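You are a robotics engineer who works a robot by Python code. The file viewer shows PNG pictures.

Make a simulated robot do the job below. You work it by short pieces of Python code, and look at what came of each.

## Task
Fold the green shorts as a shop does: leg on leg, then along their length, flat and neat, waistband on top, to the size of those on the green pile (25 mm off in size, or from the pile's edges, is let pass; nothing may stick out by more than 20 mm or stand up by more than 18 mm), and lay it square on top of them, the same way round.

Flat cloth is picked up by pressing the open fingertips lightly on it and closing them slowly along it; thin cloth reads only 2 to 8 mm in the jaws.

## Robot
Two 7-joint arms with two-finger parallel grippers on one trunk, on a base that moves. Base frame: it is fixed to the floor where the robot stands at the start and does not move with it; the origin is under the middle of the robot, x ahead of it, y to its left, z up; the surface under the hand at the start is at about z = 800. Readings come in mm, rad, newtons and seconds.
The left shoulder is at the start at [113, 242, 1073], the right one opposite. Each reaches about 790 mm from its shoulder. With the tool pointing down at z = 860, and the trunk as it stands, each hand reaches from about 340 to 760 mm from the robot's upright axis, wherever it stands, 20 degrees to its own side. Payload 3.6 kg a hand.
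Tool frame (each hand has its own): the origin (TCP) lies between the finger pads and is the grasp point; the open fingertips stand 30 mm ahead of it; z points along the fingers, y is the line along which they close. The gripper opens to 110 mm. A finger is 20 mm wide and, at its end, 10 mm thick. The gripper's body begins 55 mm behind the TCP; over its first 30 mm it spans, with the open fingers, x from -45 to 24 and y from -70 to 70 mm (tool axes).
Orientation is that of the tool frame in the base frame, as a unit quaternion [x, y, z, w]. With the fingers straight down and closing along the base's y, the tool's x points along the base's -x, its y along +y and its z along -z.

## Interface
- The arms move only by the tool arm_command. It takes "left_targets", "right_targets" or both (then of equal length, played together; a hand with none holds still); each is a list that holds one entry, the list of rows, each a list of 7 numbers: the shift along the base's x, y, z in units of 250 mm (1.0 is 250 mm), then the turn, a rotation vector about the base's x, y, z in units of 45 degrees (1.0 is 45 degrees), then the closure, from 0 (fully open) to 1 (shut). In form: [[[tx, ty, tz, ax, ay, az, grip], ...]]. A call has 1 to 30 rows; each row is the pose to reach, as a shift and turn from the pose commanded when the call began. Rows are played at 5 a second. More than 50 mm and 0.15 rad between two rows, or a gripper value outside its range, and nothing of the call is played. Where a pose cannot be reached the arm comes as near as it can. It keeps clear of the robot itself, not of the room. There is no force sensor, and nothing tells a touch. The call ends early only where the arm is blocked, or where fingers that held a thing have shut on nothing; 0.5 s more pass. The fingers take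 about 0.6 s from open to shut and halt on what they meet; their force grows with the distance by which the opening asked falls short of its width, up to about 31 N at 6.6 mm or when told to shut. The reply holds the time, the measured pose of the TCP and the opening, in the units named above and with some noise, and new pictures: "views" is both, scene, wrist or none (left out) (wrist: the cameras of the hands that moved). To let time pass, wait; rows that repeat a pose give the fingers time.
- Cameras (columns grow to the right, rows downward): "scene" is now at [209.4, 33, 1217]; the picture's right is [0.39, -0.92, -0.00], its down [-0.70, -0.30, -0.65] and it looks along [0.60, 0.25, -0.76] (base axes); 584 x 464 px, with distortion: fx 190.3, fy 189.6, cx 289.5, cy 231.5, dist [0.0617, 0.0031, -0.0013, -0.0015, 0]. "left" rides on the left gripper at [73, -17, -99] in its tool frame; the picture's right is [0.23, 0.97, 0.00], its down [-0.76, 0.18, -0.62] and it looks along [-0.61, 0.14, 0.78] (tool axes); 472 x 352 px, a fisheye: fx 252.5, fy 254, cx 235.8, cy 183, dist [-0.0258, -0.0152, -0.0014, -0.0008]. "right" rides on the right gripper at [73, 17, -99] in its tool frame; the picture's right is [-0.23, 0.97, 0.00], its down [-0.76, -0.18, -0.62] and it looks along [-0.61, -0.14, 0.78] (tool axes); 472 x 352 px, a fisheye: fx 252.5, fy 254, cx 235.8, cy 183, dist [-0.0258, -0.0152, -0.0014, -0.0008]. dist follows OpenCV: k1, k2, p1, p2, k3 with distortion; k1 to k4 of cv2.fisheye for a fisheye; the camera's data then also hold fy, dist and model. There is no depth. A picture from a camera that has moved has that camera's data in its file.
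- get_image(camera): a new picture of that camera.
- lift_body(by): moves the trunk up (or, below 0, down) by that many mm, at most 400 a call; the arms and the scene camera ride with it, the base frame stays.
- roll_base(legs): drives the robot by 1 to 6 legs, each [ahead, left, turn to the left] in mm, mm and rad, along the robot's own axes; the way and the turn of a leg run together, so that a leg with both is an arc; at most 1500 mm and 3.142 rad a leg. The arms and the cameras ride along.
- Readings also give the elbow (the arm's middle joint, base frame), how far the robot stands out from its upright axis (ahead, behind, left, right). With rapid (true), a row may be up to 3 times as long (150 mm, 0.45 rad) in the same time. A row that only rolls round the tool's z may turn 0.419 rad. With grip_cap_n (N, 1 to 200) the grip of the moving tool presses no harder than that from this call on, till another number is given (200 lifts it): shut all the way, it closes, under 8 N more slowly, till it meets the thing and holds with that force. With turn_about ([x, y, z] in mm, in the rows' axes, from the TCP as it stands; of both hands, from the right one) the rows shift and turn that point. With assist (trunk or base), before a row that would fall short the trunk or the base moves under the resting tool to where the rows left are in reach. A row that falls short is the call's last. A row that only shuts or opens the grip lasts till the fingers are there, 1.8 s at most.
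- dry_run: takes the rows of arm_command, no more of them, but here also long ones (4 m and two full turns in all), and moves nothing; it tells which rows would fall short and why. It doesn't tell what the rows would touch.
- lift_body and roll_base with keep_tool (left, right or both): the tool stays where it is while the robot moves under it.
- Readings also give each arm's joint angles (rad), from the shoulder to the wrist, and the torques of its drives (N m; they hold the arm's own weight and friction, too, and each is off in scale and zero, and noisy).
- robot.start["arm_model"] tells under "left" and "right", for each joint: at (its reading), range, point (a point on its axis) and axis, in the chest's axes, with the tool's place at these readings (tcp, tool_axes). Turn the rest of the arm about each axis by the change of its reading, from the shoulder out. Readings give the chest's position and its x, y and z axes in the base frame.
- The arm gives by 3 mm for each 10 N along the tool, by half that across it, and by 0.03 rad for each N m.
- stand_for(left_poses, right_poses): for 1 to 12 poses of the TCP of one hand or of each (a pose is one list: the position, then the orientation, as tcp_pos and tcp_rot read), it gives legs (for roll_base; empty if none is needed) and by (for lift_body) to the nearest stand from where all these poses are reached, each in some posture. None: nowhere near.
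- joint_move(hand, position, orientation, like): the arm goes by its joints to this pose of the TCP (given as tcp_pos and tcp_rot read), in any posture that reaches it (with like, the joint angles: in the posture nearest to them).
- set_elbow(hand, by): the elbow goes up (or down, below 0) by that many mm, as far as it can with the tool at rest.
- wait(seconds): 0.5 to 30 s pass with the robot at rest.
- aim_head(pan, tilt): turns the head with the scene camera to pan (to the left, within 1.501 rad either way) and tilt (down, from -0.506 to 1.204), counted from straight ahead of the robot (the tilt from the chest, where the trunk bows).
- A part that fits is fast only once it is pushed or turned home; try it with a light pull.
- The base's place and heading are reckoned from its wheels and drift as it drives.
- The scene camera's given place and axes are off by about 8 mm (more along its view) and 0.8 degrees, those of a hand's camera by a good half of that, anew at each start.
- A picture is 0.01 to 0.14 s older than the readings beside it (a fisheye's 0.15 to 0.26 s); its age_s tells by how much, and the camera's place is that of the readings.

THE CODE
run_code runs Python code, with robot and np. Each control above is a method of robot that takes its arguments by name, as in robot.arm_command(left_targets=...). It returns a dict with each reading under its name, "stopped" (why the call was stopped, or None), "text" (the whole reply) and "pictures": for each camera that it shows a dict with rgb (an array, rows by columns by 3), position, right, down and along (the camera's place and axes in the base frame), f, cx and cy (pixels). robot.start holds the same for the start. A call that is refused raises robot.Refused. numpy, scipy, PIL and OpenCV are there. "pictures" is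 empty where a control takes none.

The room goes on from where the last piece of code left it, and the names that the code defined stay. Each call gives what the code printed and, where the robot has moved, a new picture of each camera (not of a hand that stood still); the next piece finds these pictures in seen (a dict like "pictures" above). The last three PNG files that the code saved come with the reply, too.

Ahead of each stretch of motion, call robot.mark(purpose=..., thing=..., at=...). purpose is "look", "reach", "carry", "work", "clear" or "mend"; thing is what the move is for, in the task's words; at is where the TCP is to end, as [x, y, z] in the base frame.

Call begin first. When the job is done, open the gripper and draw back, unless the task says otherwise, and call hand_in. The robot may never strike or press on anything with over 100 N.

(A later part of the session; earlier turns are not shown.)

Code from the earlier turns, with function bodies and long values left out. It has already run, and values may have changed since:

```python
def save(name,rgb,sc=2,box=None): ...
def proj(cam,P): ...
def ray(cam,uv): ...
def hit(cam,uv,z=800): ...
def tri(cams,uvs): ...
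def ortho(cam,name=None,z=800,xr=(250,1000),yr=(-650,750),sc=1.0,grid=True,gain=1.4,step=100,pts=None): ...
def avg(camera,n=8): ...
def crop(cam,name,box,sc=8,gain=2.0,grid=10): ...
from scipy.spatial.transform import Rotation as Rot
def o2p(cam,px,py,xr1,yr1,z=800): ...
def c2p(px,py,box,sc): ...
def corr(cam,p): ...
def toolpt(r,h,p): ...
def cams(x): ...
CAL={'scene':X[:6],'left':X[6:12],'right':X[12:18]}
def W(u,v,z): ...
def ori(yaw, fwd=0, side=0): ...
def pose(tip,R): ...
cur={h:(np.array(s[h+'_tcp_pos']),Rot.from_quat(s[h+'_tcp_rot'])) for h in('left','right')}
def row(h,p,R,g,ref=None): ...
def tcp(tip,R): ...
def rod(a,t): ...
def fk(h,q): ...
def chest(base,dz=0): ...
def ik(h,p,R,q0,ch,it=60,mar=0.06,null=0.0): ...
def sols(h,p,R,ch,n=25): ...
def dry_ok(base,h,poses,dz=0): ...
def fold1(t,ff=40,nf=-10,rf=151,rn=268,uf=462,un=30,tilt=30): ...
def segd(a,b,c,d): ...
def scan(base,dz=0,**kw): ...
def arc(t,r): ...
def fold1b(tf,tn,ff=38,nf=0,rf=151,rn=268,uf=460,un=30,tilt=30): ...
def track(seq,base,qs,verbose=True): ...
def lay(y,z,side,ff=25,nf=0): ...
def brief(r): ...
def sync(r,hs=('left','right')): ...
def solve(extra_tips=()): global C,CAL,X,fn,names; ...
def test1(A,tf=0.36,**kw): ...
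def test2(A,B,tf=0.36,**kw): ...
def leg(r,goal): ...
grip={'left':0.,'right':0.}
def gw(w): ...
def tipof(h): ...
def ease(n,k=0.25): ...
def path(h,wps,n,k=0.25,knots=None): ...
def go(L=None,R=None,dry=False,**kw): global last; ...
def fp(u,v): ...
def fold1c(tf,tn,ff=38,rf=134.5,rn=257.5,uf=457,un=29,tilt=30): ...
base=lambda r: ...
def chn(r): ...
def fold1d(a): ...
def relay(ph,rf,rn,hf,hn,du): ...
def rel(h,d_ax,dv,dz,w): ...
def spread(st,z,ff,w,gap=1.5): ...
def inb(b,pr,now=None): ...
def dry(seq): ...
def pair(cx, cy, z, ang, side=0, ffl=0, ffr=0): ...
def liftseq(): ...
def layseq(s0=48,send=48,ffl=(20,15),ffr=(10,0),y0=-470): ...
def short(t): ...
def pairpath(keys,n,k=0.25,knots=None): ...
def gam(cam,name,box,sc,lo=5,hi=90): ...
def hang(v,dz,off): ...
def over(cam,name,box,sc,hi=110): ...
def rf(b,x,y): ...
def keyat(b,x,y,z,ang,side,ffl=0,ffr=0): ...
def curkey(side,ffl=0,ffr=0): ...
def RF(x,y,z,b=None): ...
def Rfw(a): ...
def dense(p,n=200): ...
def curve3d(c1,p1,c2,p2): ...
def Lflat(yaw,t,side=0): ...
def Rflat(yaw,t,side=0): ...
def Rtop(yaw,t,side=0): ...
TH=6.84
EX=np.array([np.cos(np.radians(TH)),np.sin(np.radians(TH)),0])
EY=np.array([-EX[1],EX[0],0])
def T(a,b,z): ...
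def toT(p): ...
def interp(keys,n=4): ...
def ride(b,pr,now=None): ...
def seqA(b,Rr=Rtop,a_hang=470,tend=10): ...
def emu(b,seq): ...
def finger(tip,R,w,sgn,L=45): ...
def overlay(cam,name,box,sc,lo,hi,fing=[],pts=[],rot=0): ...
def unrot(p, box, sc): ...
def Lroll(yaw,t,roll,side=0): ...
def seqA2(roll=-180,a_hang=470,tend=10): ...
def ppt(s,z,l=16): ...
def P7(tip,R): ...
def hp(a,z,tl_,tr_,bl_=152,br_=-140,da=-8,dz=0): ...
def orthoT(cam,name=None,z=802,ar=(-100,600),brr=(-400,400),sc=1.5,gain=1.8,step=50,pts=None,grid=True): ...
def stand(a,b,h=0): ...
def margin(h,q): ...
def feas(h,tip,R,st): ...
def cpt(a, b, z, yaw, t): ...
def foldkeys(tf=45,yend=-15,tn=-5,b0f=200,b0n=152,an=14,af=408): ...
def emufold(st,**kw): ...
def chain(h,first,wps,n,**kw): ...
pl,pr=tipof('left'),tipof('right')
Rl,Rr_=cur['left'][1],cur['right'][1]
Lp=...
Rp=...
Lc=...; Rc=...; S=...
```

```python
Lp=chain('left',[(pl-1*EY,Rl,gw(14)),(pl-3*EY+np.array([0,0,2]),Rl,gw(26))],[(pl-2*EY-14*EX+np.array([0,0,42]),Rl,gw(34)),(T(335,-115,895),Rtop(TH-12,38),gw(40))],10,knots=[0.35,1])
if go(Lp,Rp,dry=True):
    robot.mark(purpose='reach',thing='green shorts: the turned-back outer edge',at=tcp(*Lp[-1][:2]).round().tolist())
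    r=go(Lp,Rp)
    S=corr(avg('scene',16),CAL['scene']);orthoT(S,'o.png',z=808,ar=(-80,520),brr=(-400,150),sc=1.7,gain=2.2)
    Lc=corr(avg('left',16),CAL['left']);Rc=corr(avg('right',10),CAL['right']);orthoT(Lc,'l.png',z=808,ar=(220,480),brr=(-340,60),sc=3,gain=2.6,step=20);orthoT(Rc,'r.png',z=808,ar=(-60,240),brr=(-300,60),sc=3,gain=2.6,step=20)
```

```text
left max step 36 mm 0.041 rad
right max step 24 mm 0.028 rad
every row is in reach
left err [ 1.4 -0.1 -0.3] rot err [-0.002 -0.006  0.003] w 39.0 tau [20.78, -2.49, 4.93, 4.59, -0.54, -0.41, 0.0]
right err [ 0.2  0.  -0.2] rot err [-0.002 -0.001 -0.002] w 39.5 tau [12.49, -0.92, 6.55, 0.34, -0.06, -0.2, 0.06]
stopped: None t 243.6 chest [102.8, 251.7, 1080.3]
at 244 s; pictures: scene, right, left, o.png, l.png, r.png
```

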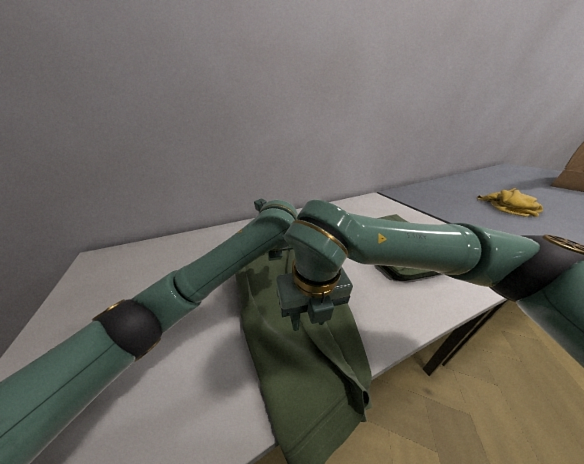

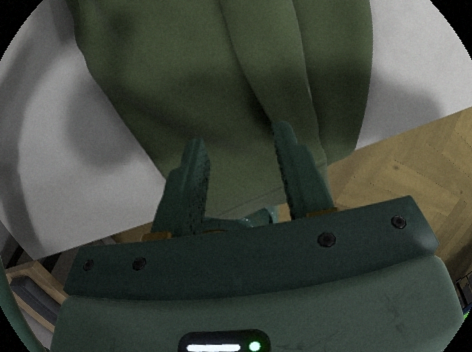

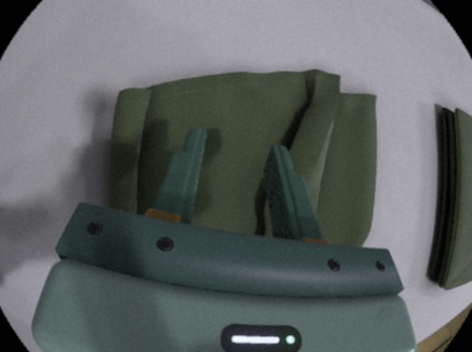

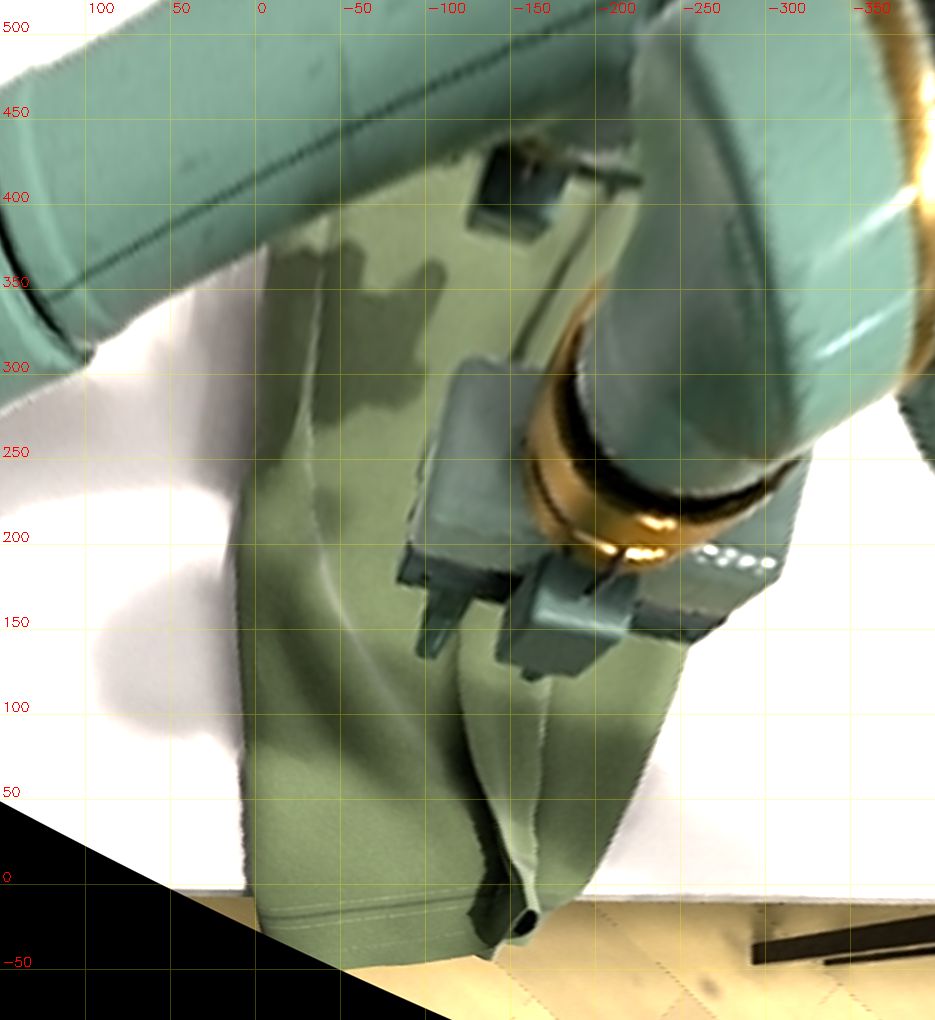

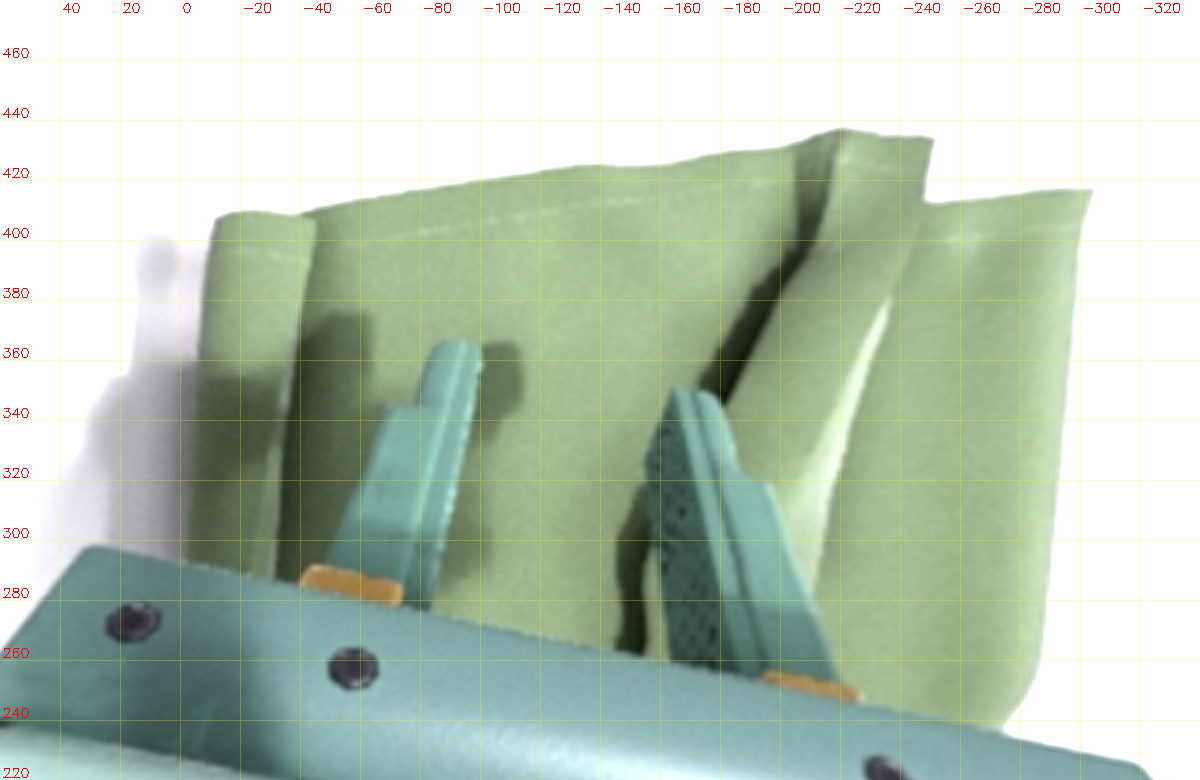

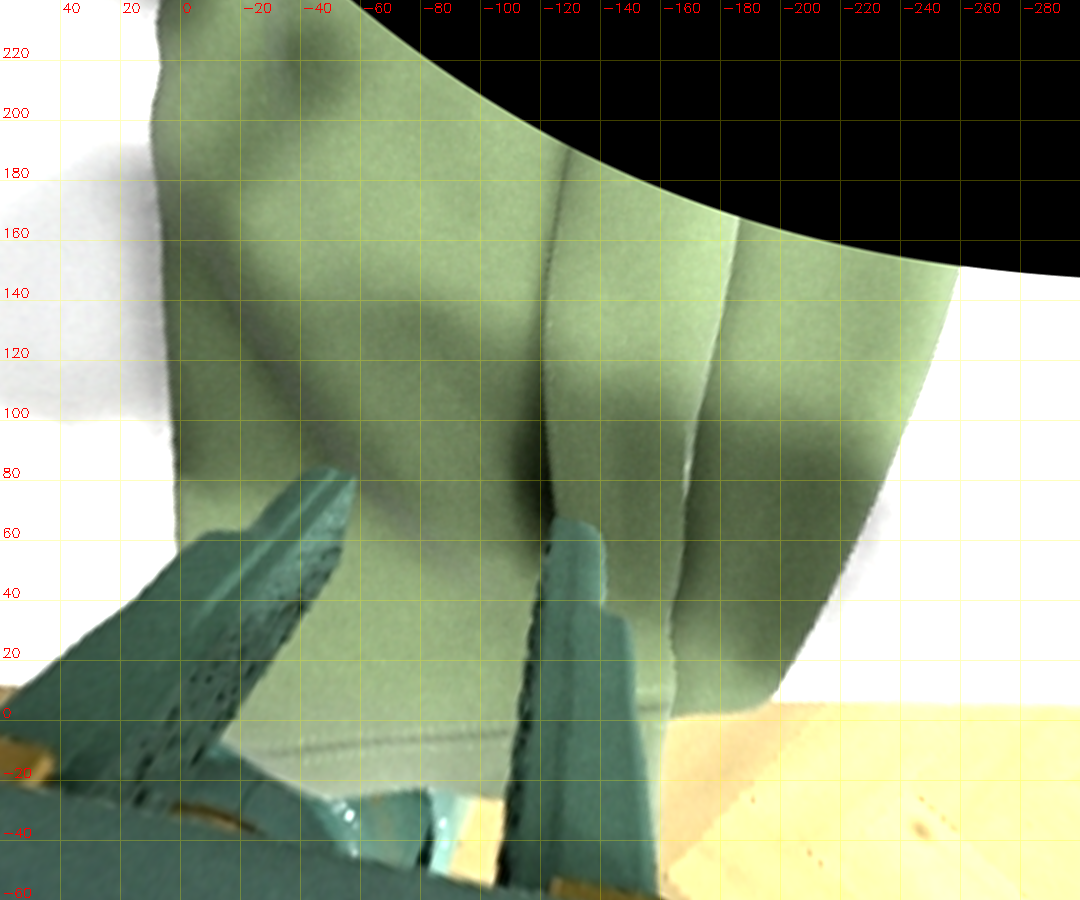

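```python
ys=-12;Ds=Rot.from_euler('z',TH+ys,degrees=True).apply([0,-1,0])
def spr(st,z,w,gap=1.3,ff=0):
    sd=-np.degrees(np.arctan(gap/(max(w,25)+10)));p=st+Ds*(w/2+5);p[2]=z+gap/2*(w+10)/(max(w,25)+10)
    return (p,Rtop(TH+ys,ff,sd),gw(w))
st=T(222,-110,0)
Lp=path('left',[(T(300,60,925),Rtop(TH-4,40),gw(50)),(T(230,250,920),Rtop(TH,40),gw(60))],15)
Rp=path('right',[(T(120,-108,890),Rtop(TH-12,3),gw(25)),spr(st,835,0),spr(st,801.5,0)],15,knots=[0.35,0.78,1])
if go(Lp,Rp,dry=True):
    robot.mark(purpose='reach',thing='green shorts: the turned-back outer edge',at=tcp(*Rp[-1][:2]).round().tolist())
    r=go(Lp,Rp)
    S=corr(avg('scene',12),CAL['scene']);orthoT(S,'o.png',z=808,ar=(-80,520),brr=(-400,150),sc=1.7,gain=2.2)
    Rc=corr(avg('right',10),CAL['right']);gam(Rc,'r.png',(100,20,400,240),3,5,110)
```

```text
left max step 34 mm 0.023 rad
right max step 29 mm 0.012 rad
left hand would fall short: row 11, 12, 13, 14, 15 (row 11: joint 4 at its end (1 is at the shoulder); short by 12.0 mm and 0.0 rad; the last pose is in reach with the trunk moved by 150.0 mm; with assist the robot looks for a place from which the rows are in reach)
at 244 s; pictures: scene
```

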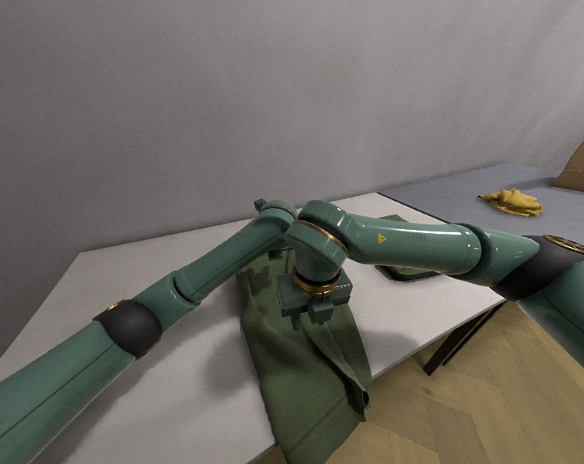

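```python
Lp=path('left',[(T(320,40,925),Lroll(TH-6,38,50),gw(50)),(T(300,200,915),Lroll(TH-8,38,0),gw(70))],15)
if go(Lp,Rp,dry=True):
    robot.mark(purpose='reach',thing='green shorts: the turned-back outer edge',at=tcp(*Rp[-1][:2]).round().tolist())
    r=go(Lp,Rp)
    S=corr(avg('scene',12),CAL['scene']);orthoT(S,'o.png',z=808,ar=(-80,520),brr=(-400,150),sc=1.7,gain=2.2)
    Rc=corr(avg('right',10),CAL['right']);gam(Rc,'r.png',(100,20,400,240),3,5,110)
```

```text
left max step 27 mm 0.137 rad
right max step 29 mm 0.012 rad
every row is in reach
left err [ 0.6 -0.7  0.5] rot err [-0.004 -0.001  0.002] w 69.0 tau [11.05, 4.23, 4.92, 0.12, -0.56, -0.45, 0.0]
right err [-0.2  0.5  0.2] rot err [ 0.003 -0.002 -0.002] w 0.0 tau [14.82, -2.68, 5.84, 0.28, 0.1, -0.15, -0.03]
stopped: None t 247.1 chest [102.8, 251.9, 1080.0]
at 247 s; pictures: scene, right, left, o.png, r.png
```

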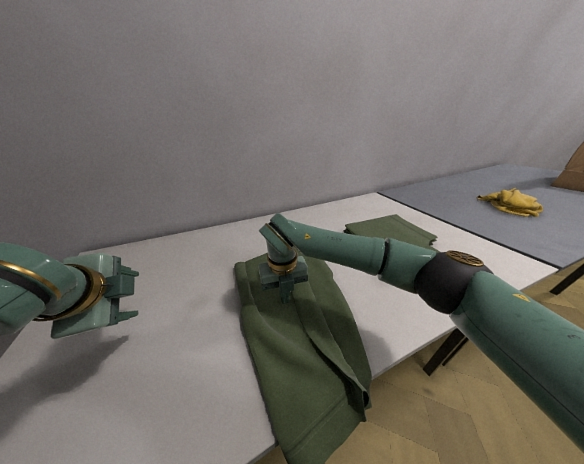

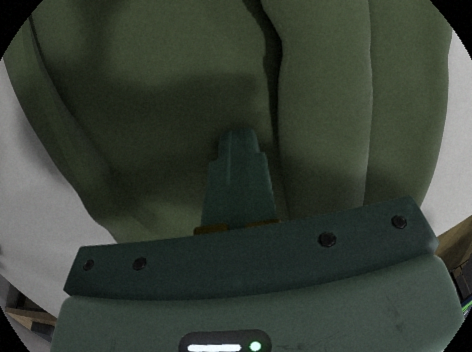

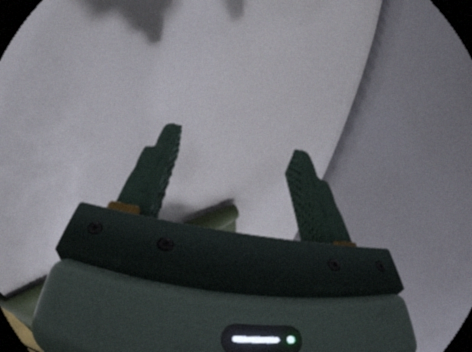

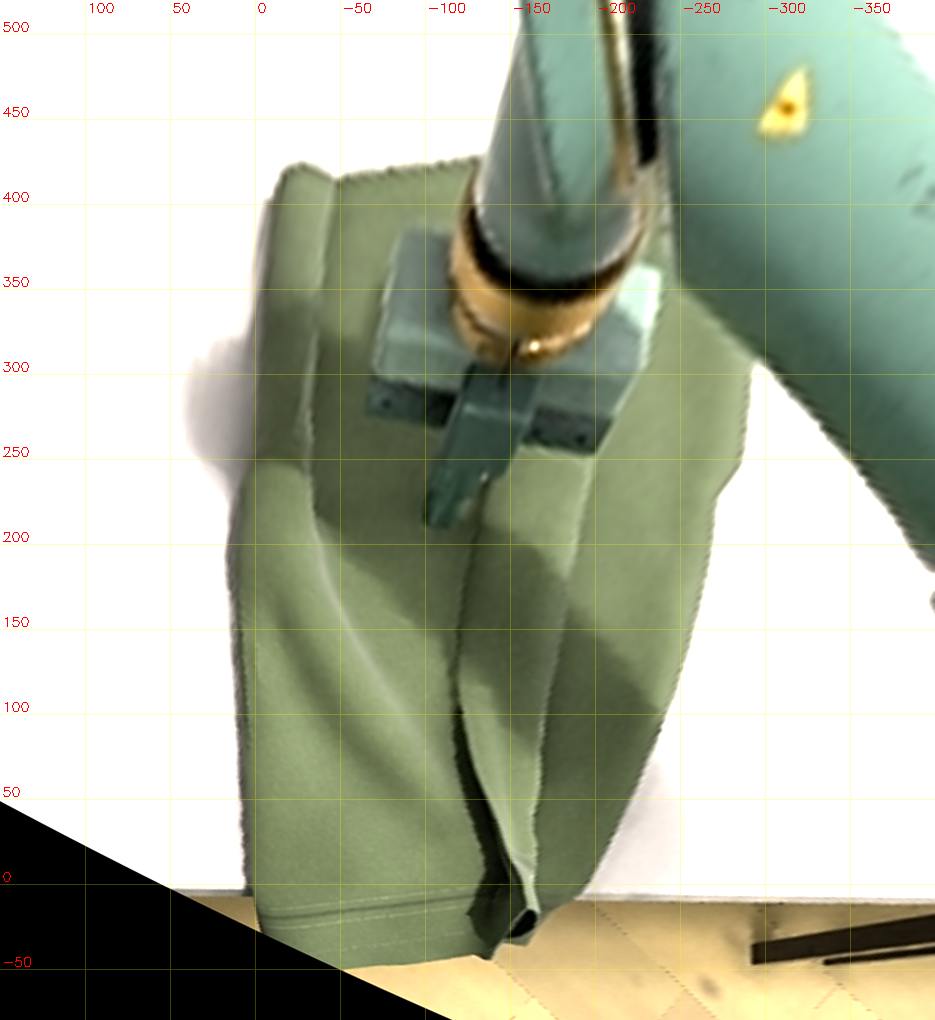

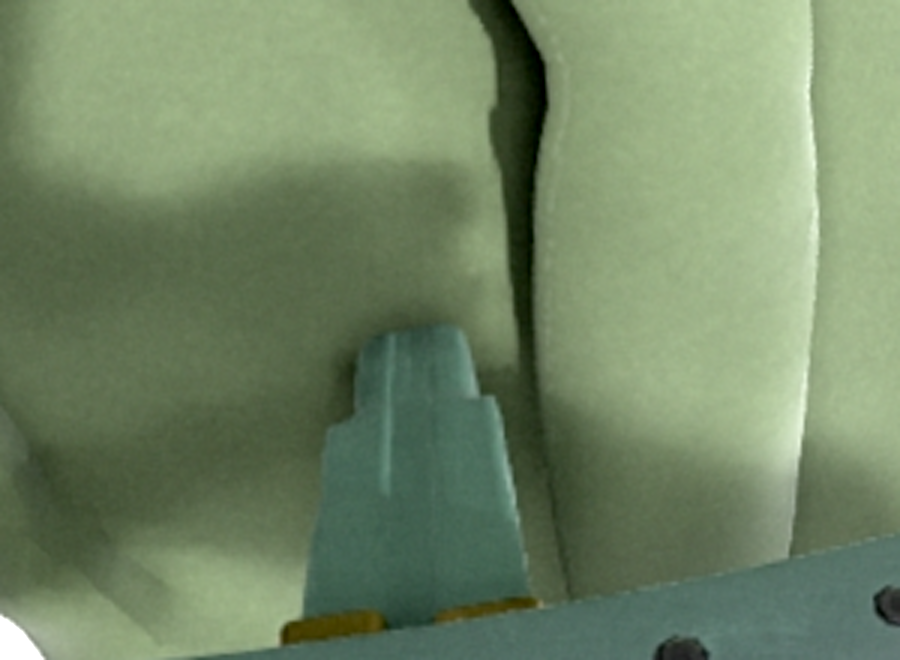

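```python
Rp=[spr(st,800.6,0)]
for w in(8,16,25,35,45,56,67,78,89,100,110,110): Rp.append(spr(st+Ds*15*w/110,800.6,w))
p,R_,g=Rp[-1]
Rp=chain('right',Rp,[(p+np.array([0,0,25])+4*Ds,R_,g),(T(300,-205,900),Rtop(TH-10,22),gw(70))],8,knots=[0.35,1])
if go(None,Rp,dry=True):
    robot.mark(purpose='work',thing='green shorts: spread the turned-back edge open',at=tcp(p,R_).round().tolist())
    r=go(None,Rp)
    S=corr(avg('scene',12),CAL['scene']);orthoT(S,'o.png',z=808,ar=(-80,520),brr=(-400,150),sc=1.7,gain=2.2)
    Rc=corr(avg('right',10),CAL['right']);orthoT(Rc,'r.png',z=808,ar=(160,480),brr=(-360,40),sc=3,gain=2.4,step=20)
```

```text
right max step 32 mm 0.090 rad
every row is in reach
right err [0.9 0.8 0.7] rot err [-0.003 -0.001 -0.001] w 69.7 tau [16.52, -1.24, 5.9, 0.71, -0.19, -0.5, 0.09]
stopped: None t 251.9 chest [103.1, 251.8, 1079.2]
at 252 s; pictures: scene, right, o.png, r.png
```

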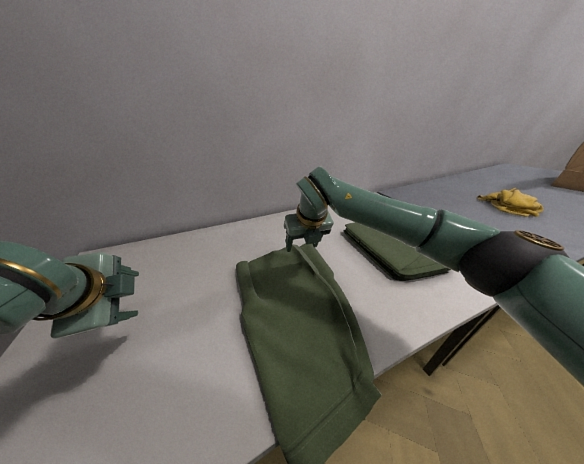

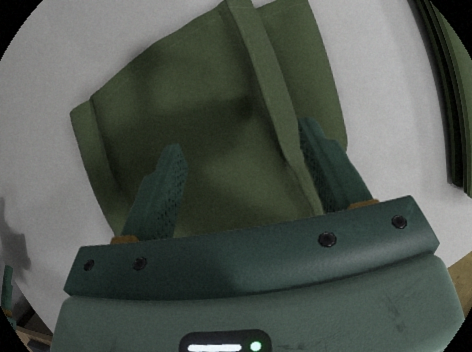

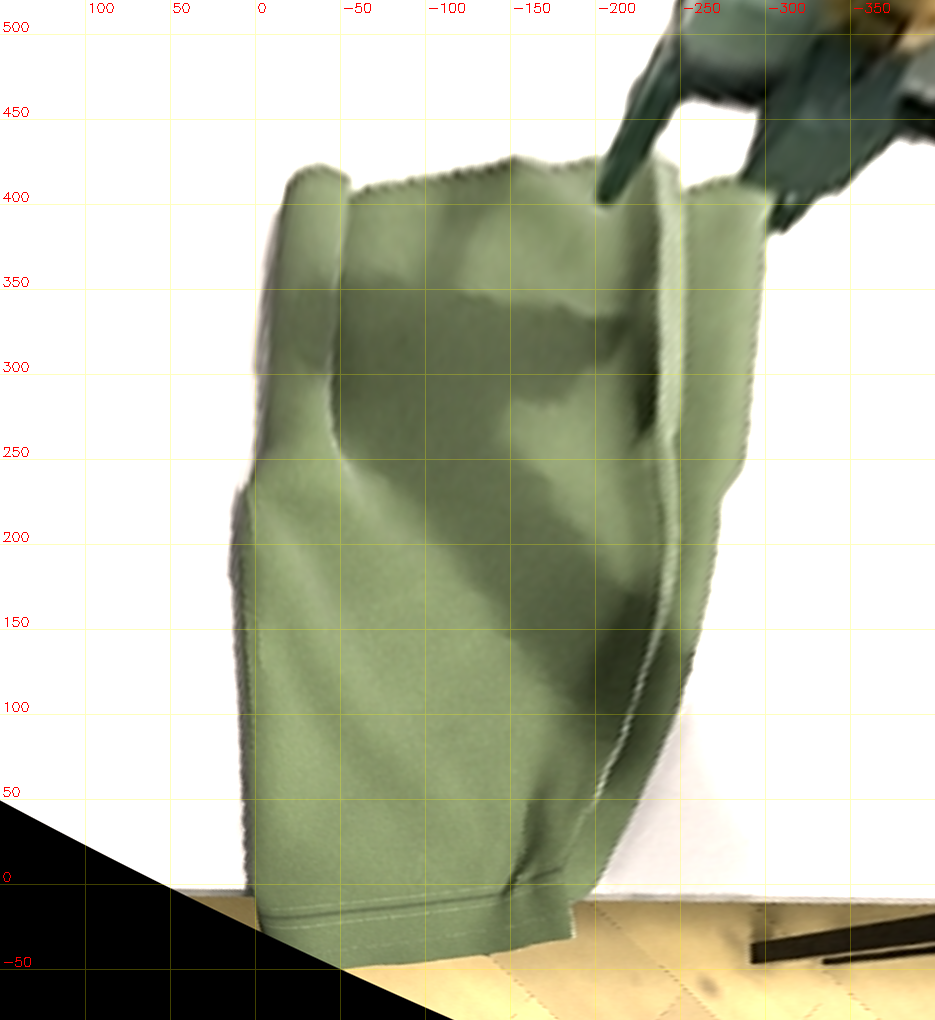

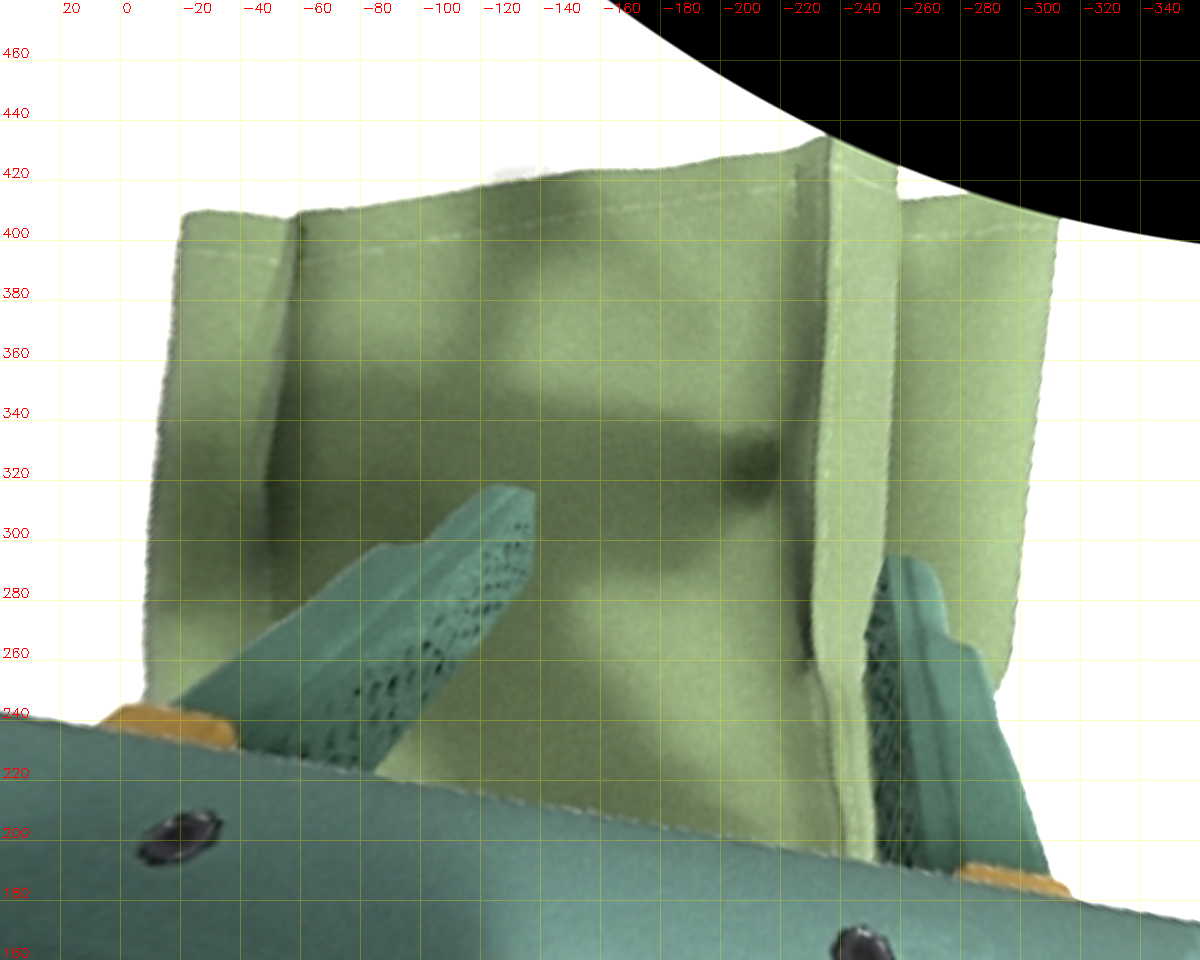

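```python
RD=Rtop(TH-8,32)
Rp=path('right',[(cpt(412,-229,845,-8,32),RD,gw(10)),(cpt(418,-231,800,-8,32),RD,1.0)],10,knots=[0.62,1])
if go(None,Rp+[(cpt(408,-303,800,-8,32),RD,1.0)],dry=True):
    robot.mark(purpose='reach',thing='green shorts: upper leg\'s hem corner',at=tcp(*Rp[-1][:2]).round().tolist())
    r=go(None,Rp)
    Rc=corr(avg('right',6),CAL['right']);gam(Rc,'r.png',(60,60,400,270),3,5,110)
```

```text
right max step 73 mm 0.035 rad
every row is in reach
right err [ 0.3  0.4 -0. ] rot err [-0.003  0.006  0.001] w 0.0 tau [17.86, -2.84, 1.85, 2.12, -0.03, -0.58, 0.03]
stopped: None t 255.0 chest [103.1, 251.7, 1079.2]
at 255 s; pictures: scene, right, r.png
```

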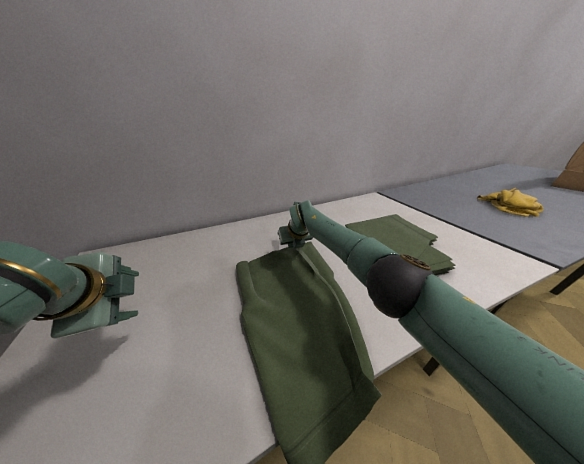

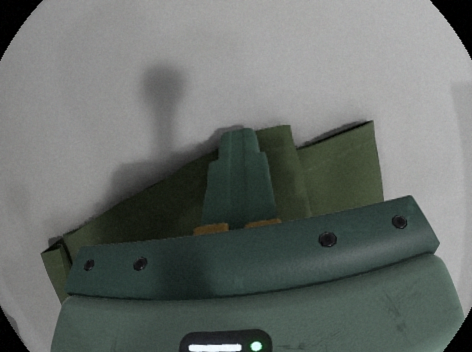

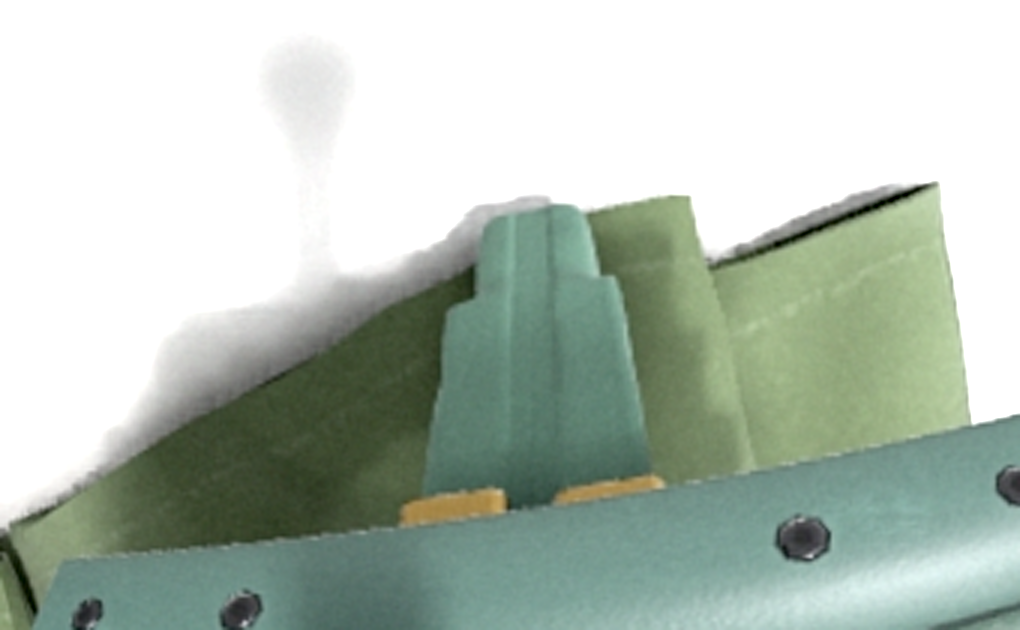

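```python
Rp=[(cpt(418,-231,797.3,-8,32),RD,1.0)]*2+[(cpt(418-10*t**1.4,-231-70*t,797.3+1.2*t,-8,32),RD,1.0) for t in ease(11)]
p=Rp[-1][0]
Rp=chain('right',Rp+[Rp[-1]],[(p+np.array([-3,0,25]),RD,1.0),(T(330,-270,905),Rtop(TH-8,28),gw(60))],8,knots=[0.35,1])
if go(None,Rp,dry=True):
    robot.mark(purpose='work',thing='green shorts: stroke the upper leg flat',at=tcp(p,RD).round().tolist())
    r=go(None,Rp)
    S=corr(avg('scene',12),CAL['scene']);orthoT(S,'o.png',z=808,ar=(-80,520),brr=(-400,150),sc=1.7,gain=2.2)
    Rc=corr(avg('right',10),CAL['right']);orthoT(Rc,'r.png',z=808,ar=(200,480),brr=(-360,40),sc=3,gain=2.4,step=20)
```

```text
right max step 33 mm 0.016 rad
every row is in reach
right err [ 0.2 -0.   0.6] rot err [ 0.001 -0.004 -0.   ] w 60.0 tau [17.24, -0.93, 5.5, 1.04, -0.01, -0.45, 0.03]
stopped: None t 259.8 chest [103.1, 251.8, 1079.2]
at 260 s; pictures: scene, right, o.png, r.png
```

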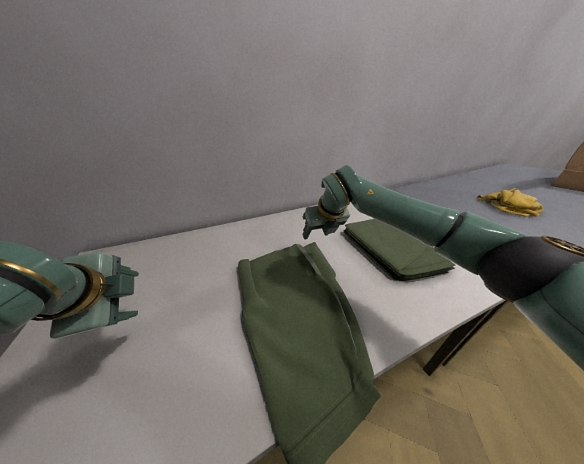

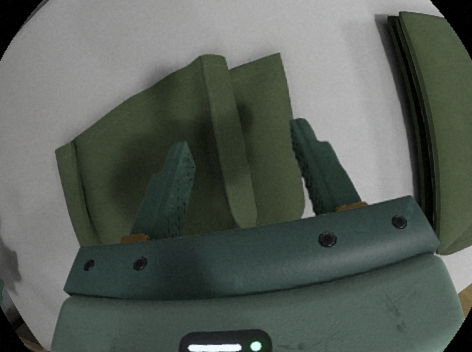

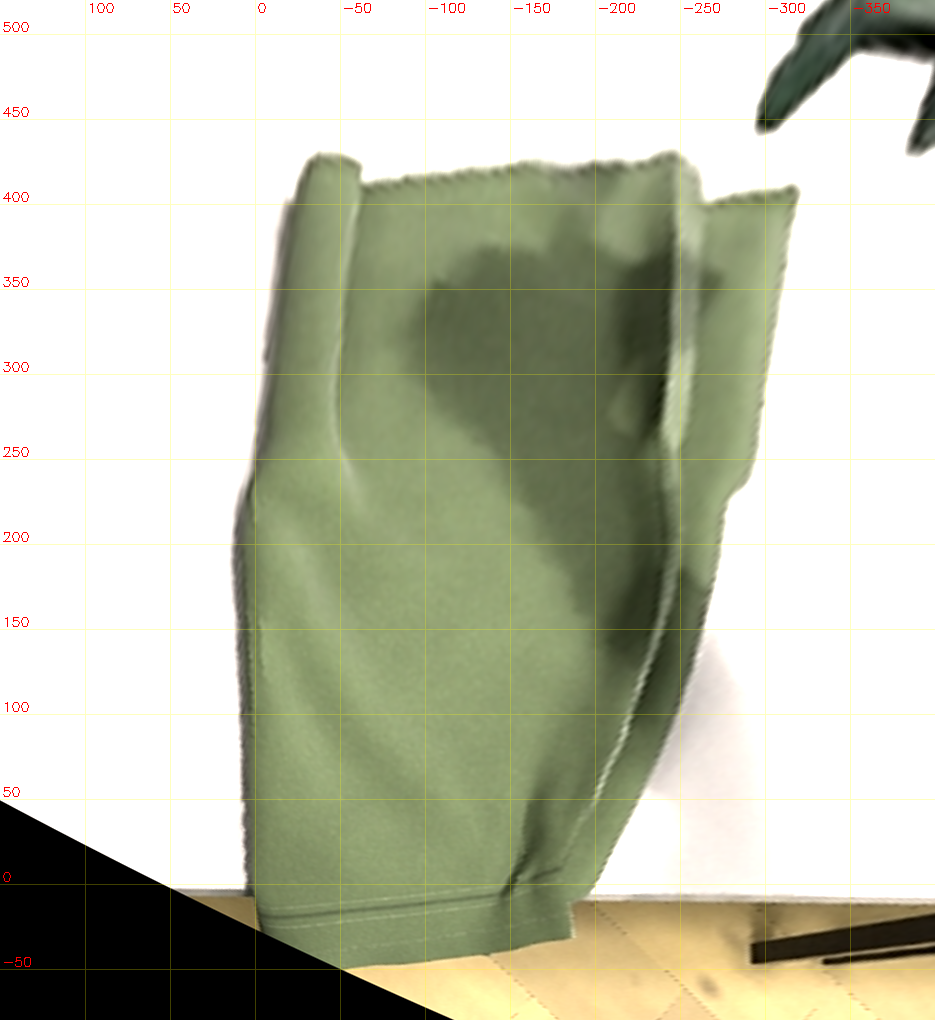

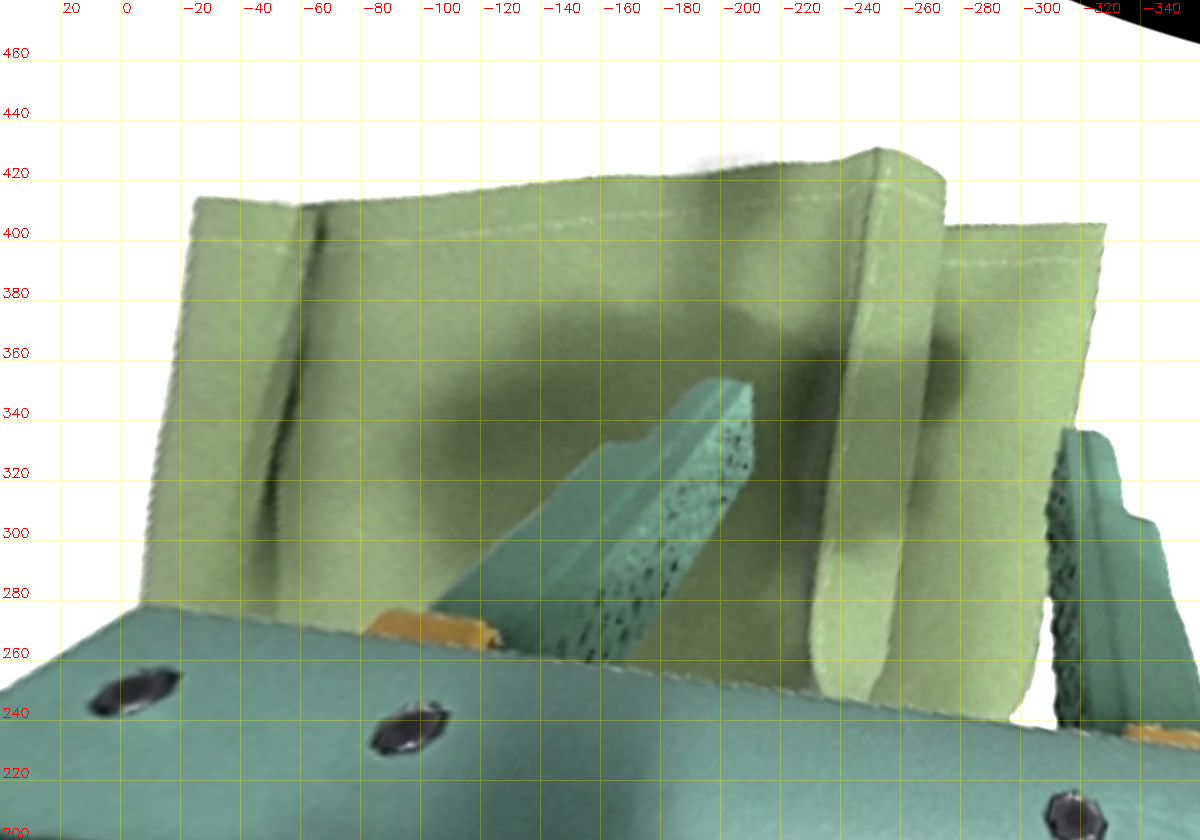

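```python
Rp=path('right',[(cpt(396,-248,838,-8,32),RD,gw(32)),(cpt(402,-248,800.5,-8,32),RD,gw(32))],9,knots=[0.6,1])
Rp+=[(cpt(402,-248,800.3,-8,32),RD,gw(w)) for w in(27,22,17,12,6,0,0)]
Rp+=[(cpt(402,-248-6*t,800.3+34*t,-8,32),RD,1.0) for t in(.2,.6,1)]
if go(None,Rp,dry=True):
    robot.mark(purpose='mend',thing='green shorts: pinch the upper leg\'s side seam to unroll the leg',at=tcp(*Rp[-1][:2]).round().tolist())
    r=go(None,Rp)
    S=corr(avg('scene',12),CAL['scene']);gam(S,'s.png',(220,215,380,345),7,8,95)
    Rc=corr(avg('right',10),CAL['right']);gam(Rc,'r.png',(20,60,400,290),3,5,110)
```

```text
right max step 25 mm 0.016 rad
every row is in reach
right err [0.4 0.7 0.7] rot err [ 0.004 -0.001  0.   ] w 2.1 tau [18.24, -2.32, 3.39, 1.69, -0.21, -0.78, 0.16]
stopped: None t 265.5 chest [103.1, 252.0, 1079.2]
at 266 s; pictures: scene, right, s.png, r.png
```

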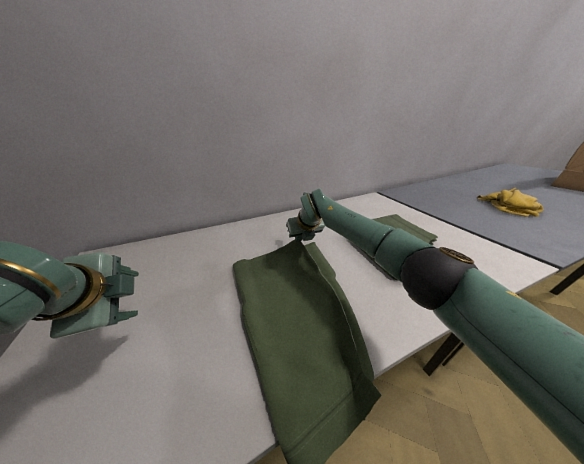

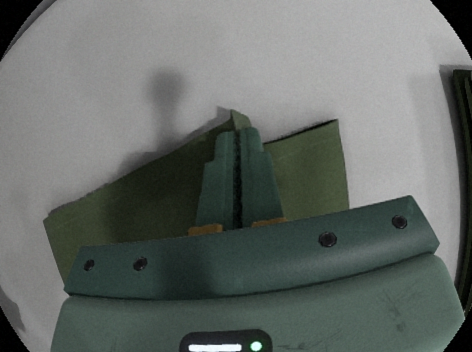

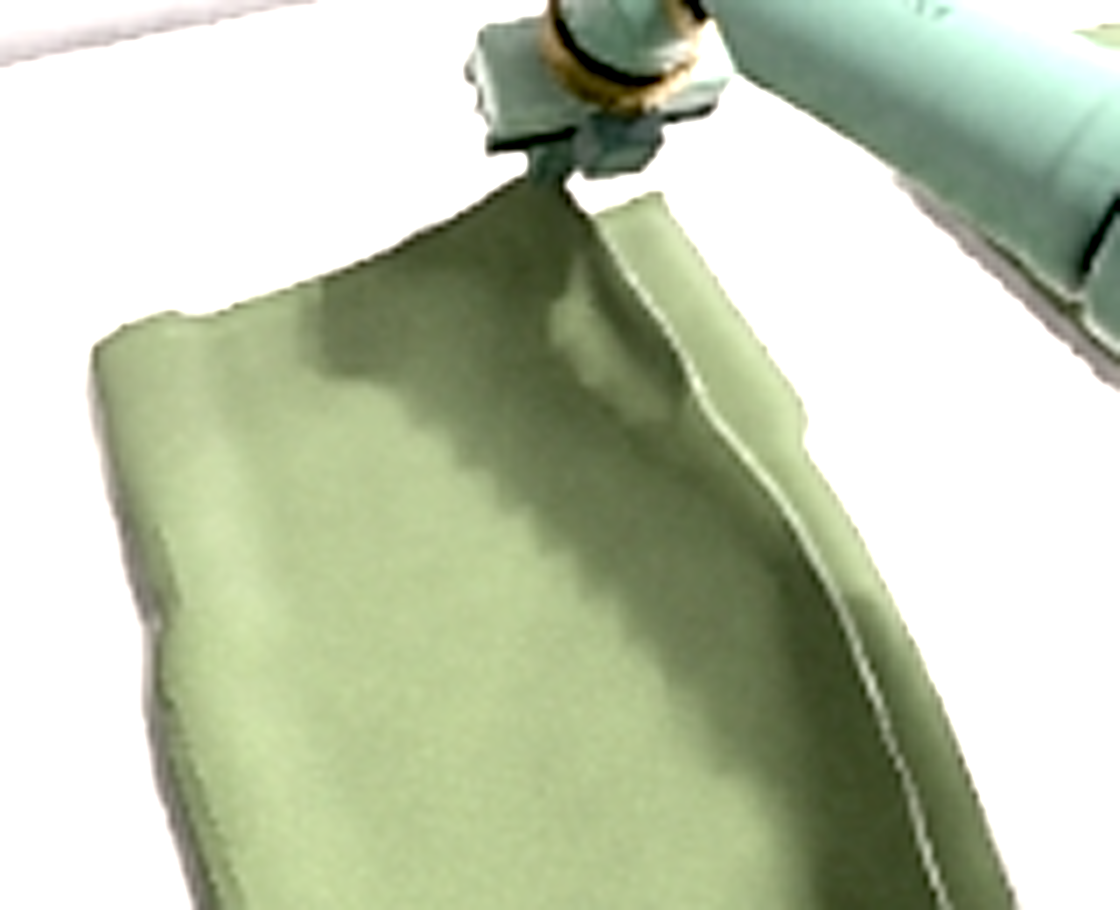

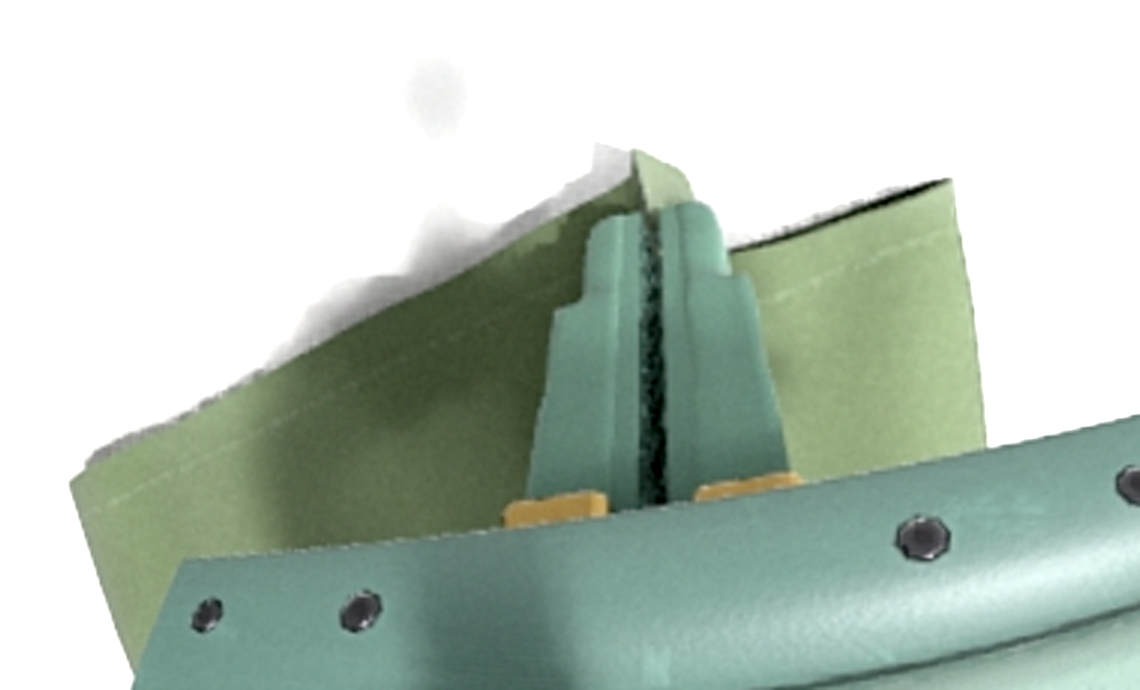

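```python
orthoT(Rc,'r0.png',z=808,ar=(300,470),brr=(-360,40),sc=3,gain=2.4,step=20)
RE=Rtop(TH-12,32,22)
Rp=path('right',[(T(402,-285,838),Rtop(TH-10,32,12),1.0),(T(392,-308,818),RE,1.0)],8)
if go(None,Rp,dry=True):
    robot.mark(purpose='work',thing='green shorts: lay the upper hem corner on the lower one',at=tcp(*Rp[-1][:2]).round().tolist())
    r=go(None,Rp)
    S=corr(avg('scene',12),CAL['scene']);orthoT(S,'o.png',z=808,ar=(-80,520),brr=(-400,150),sc=1.7,gain=2.2)
    Rc=corr(avg('right',10),CAL['right']);orthoT(Rc,'r.png',z=808,ar=(300,470),brr=(-360,40),sc=3,gain=2.4,step=20)
```

```text
right max step 11 mm 0.064 rad
every row is in reach
right err [0.3 0.4 0.3] rot err [-0.002  0.004  0.   ] w 2.1 tau [19.33, -0.8, 3.69, 2.81, 0.24, -0.63, 0.05]
stopped: None t 267.6 chest [103.1, 251.9, 1079.2]
at 268 s; pictures: scene, right, r0.png, o.png, r.png
```

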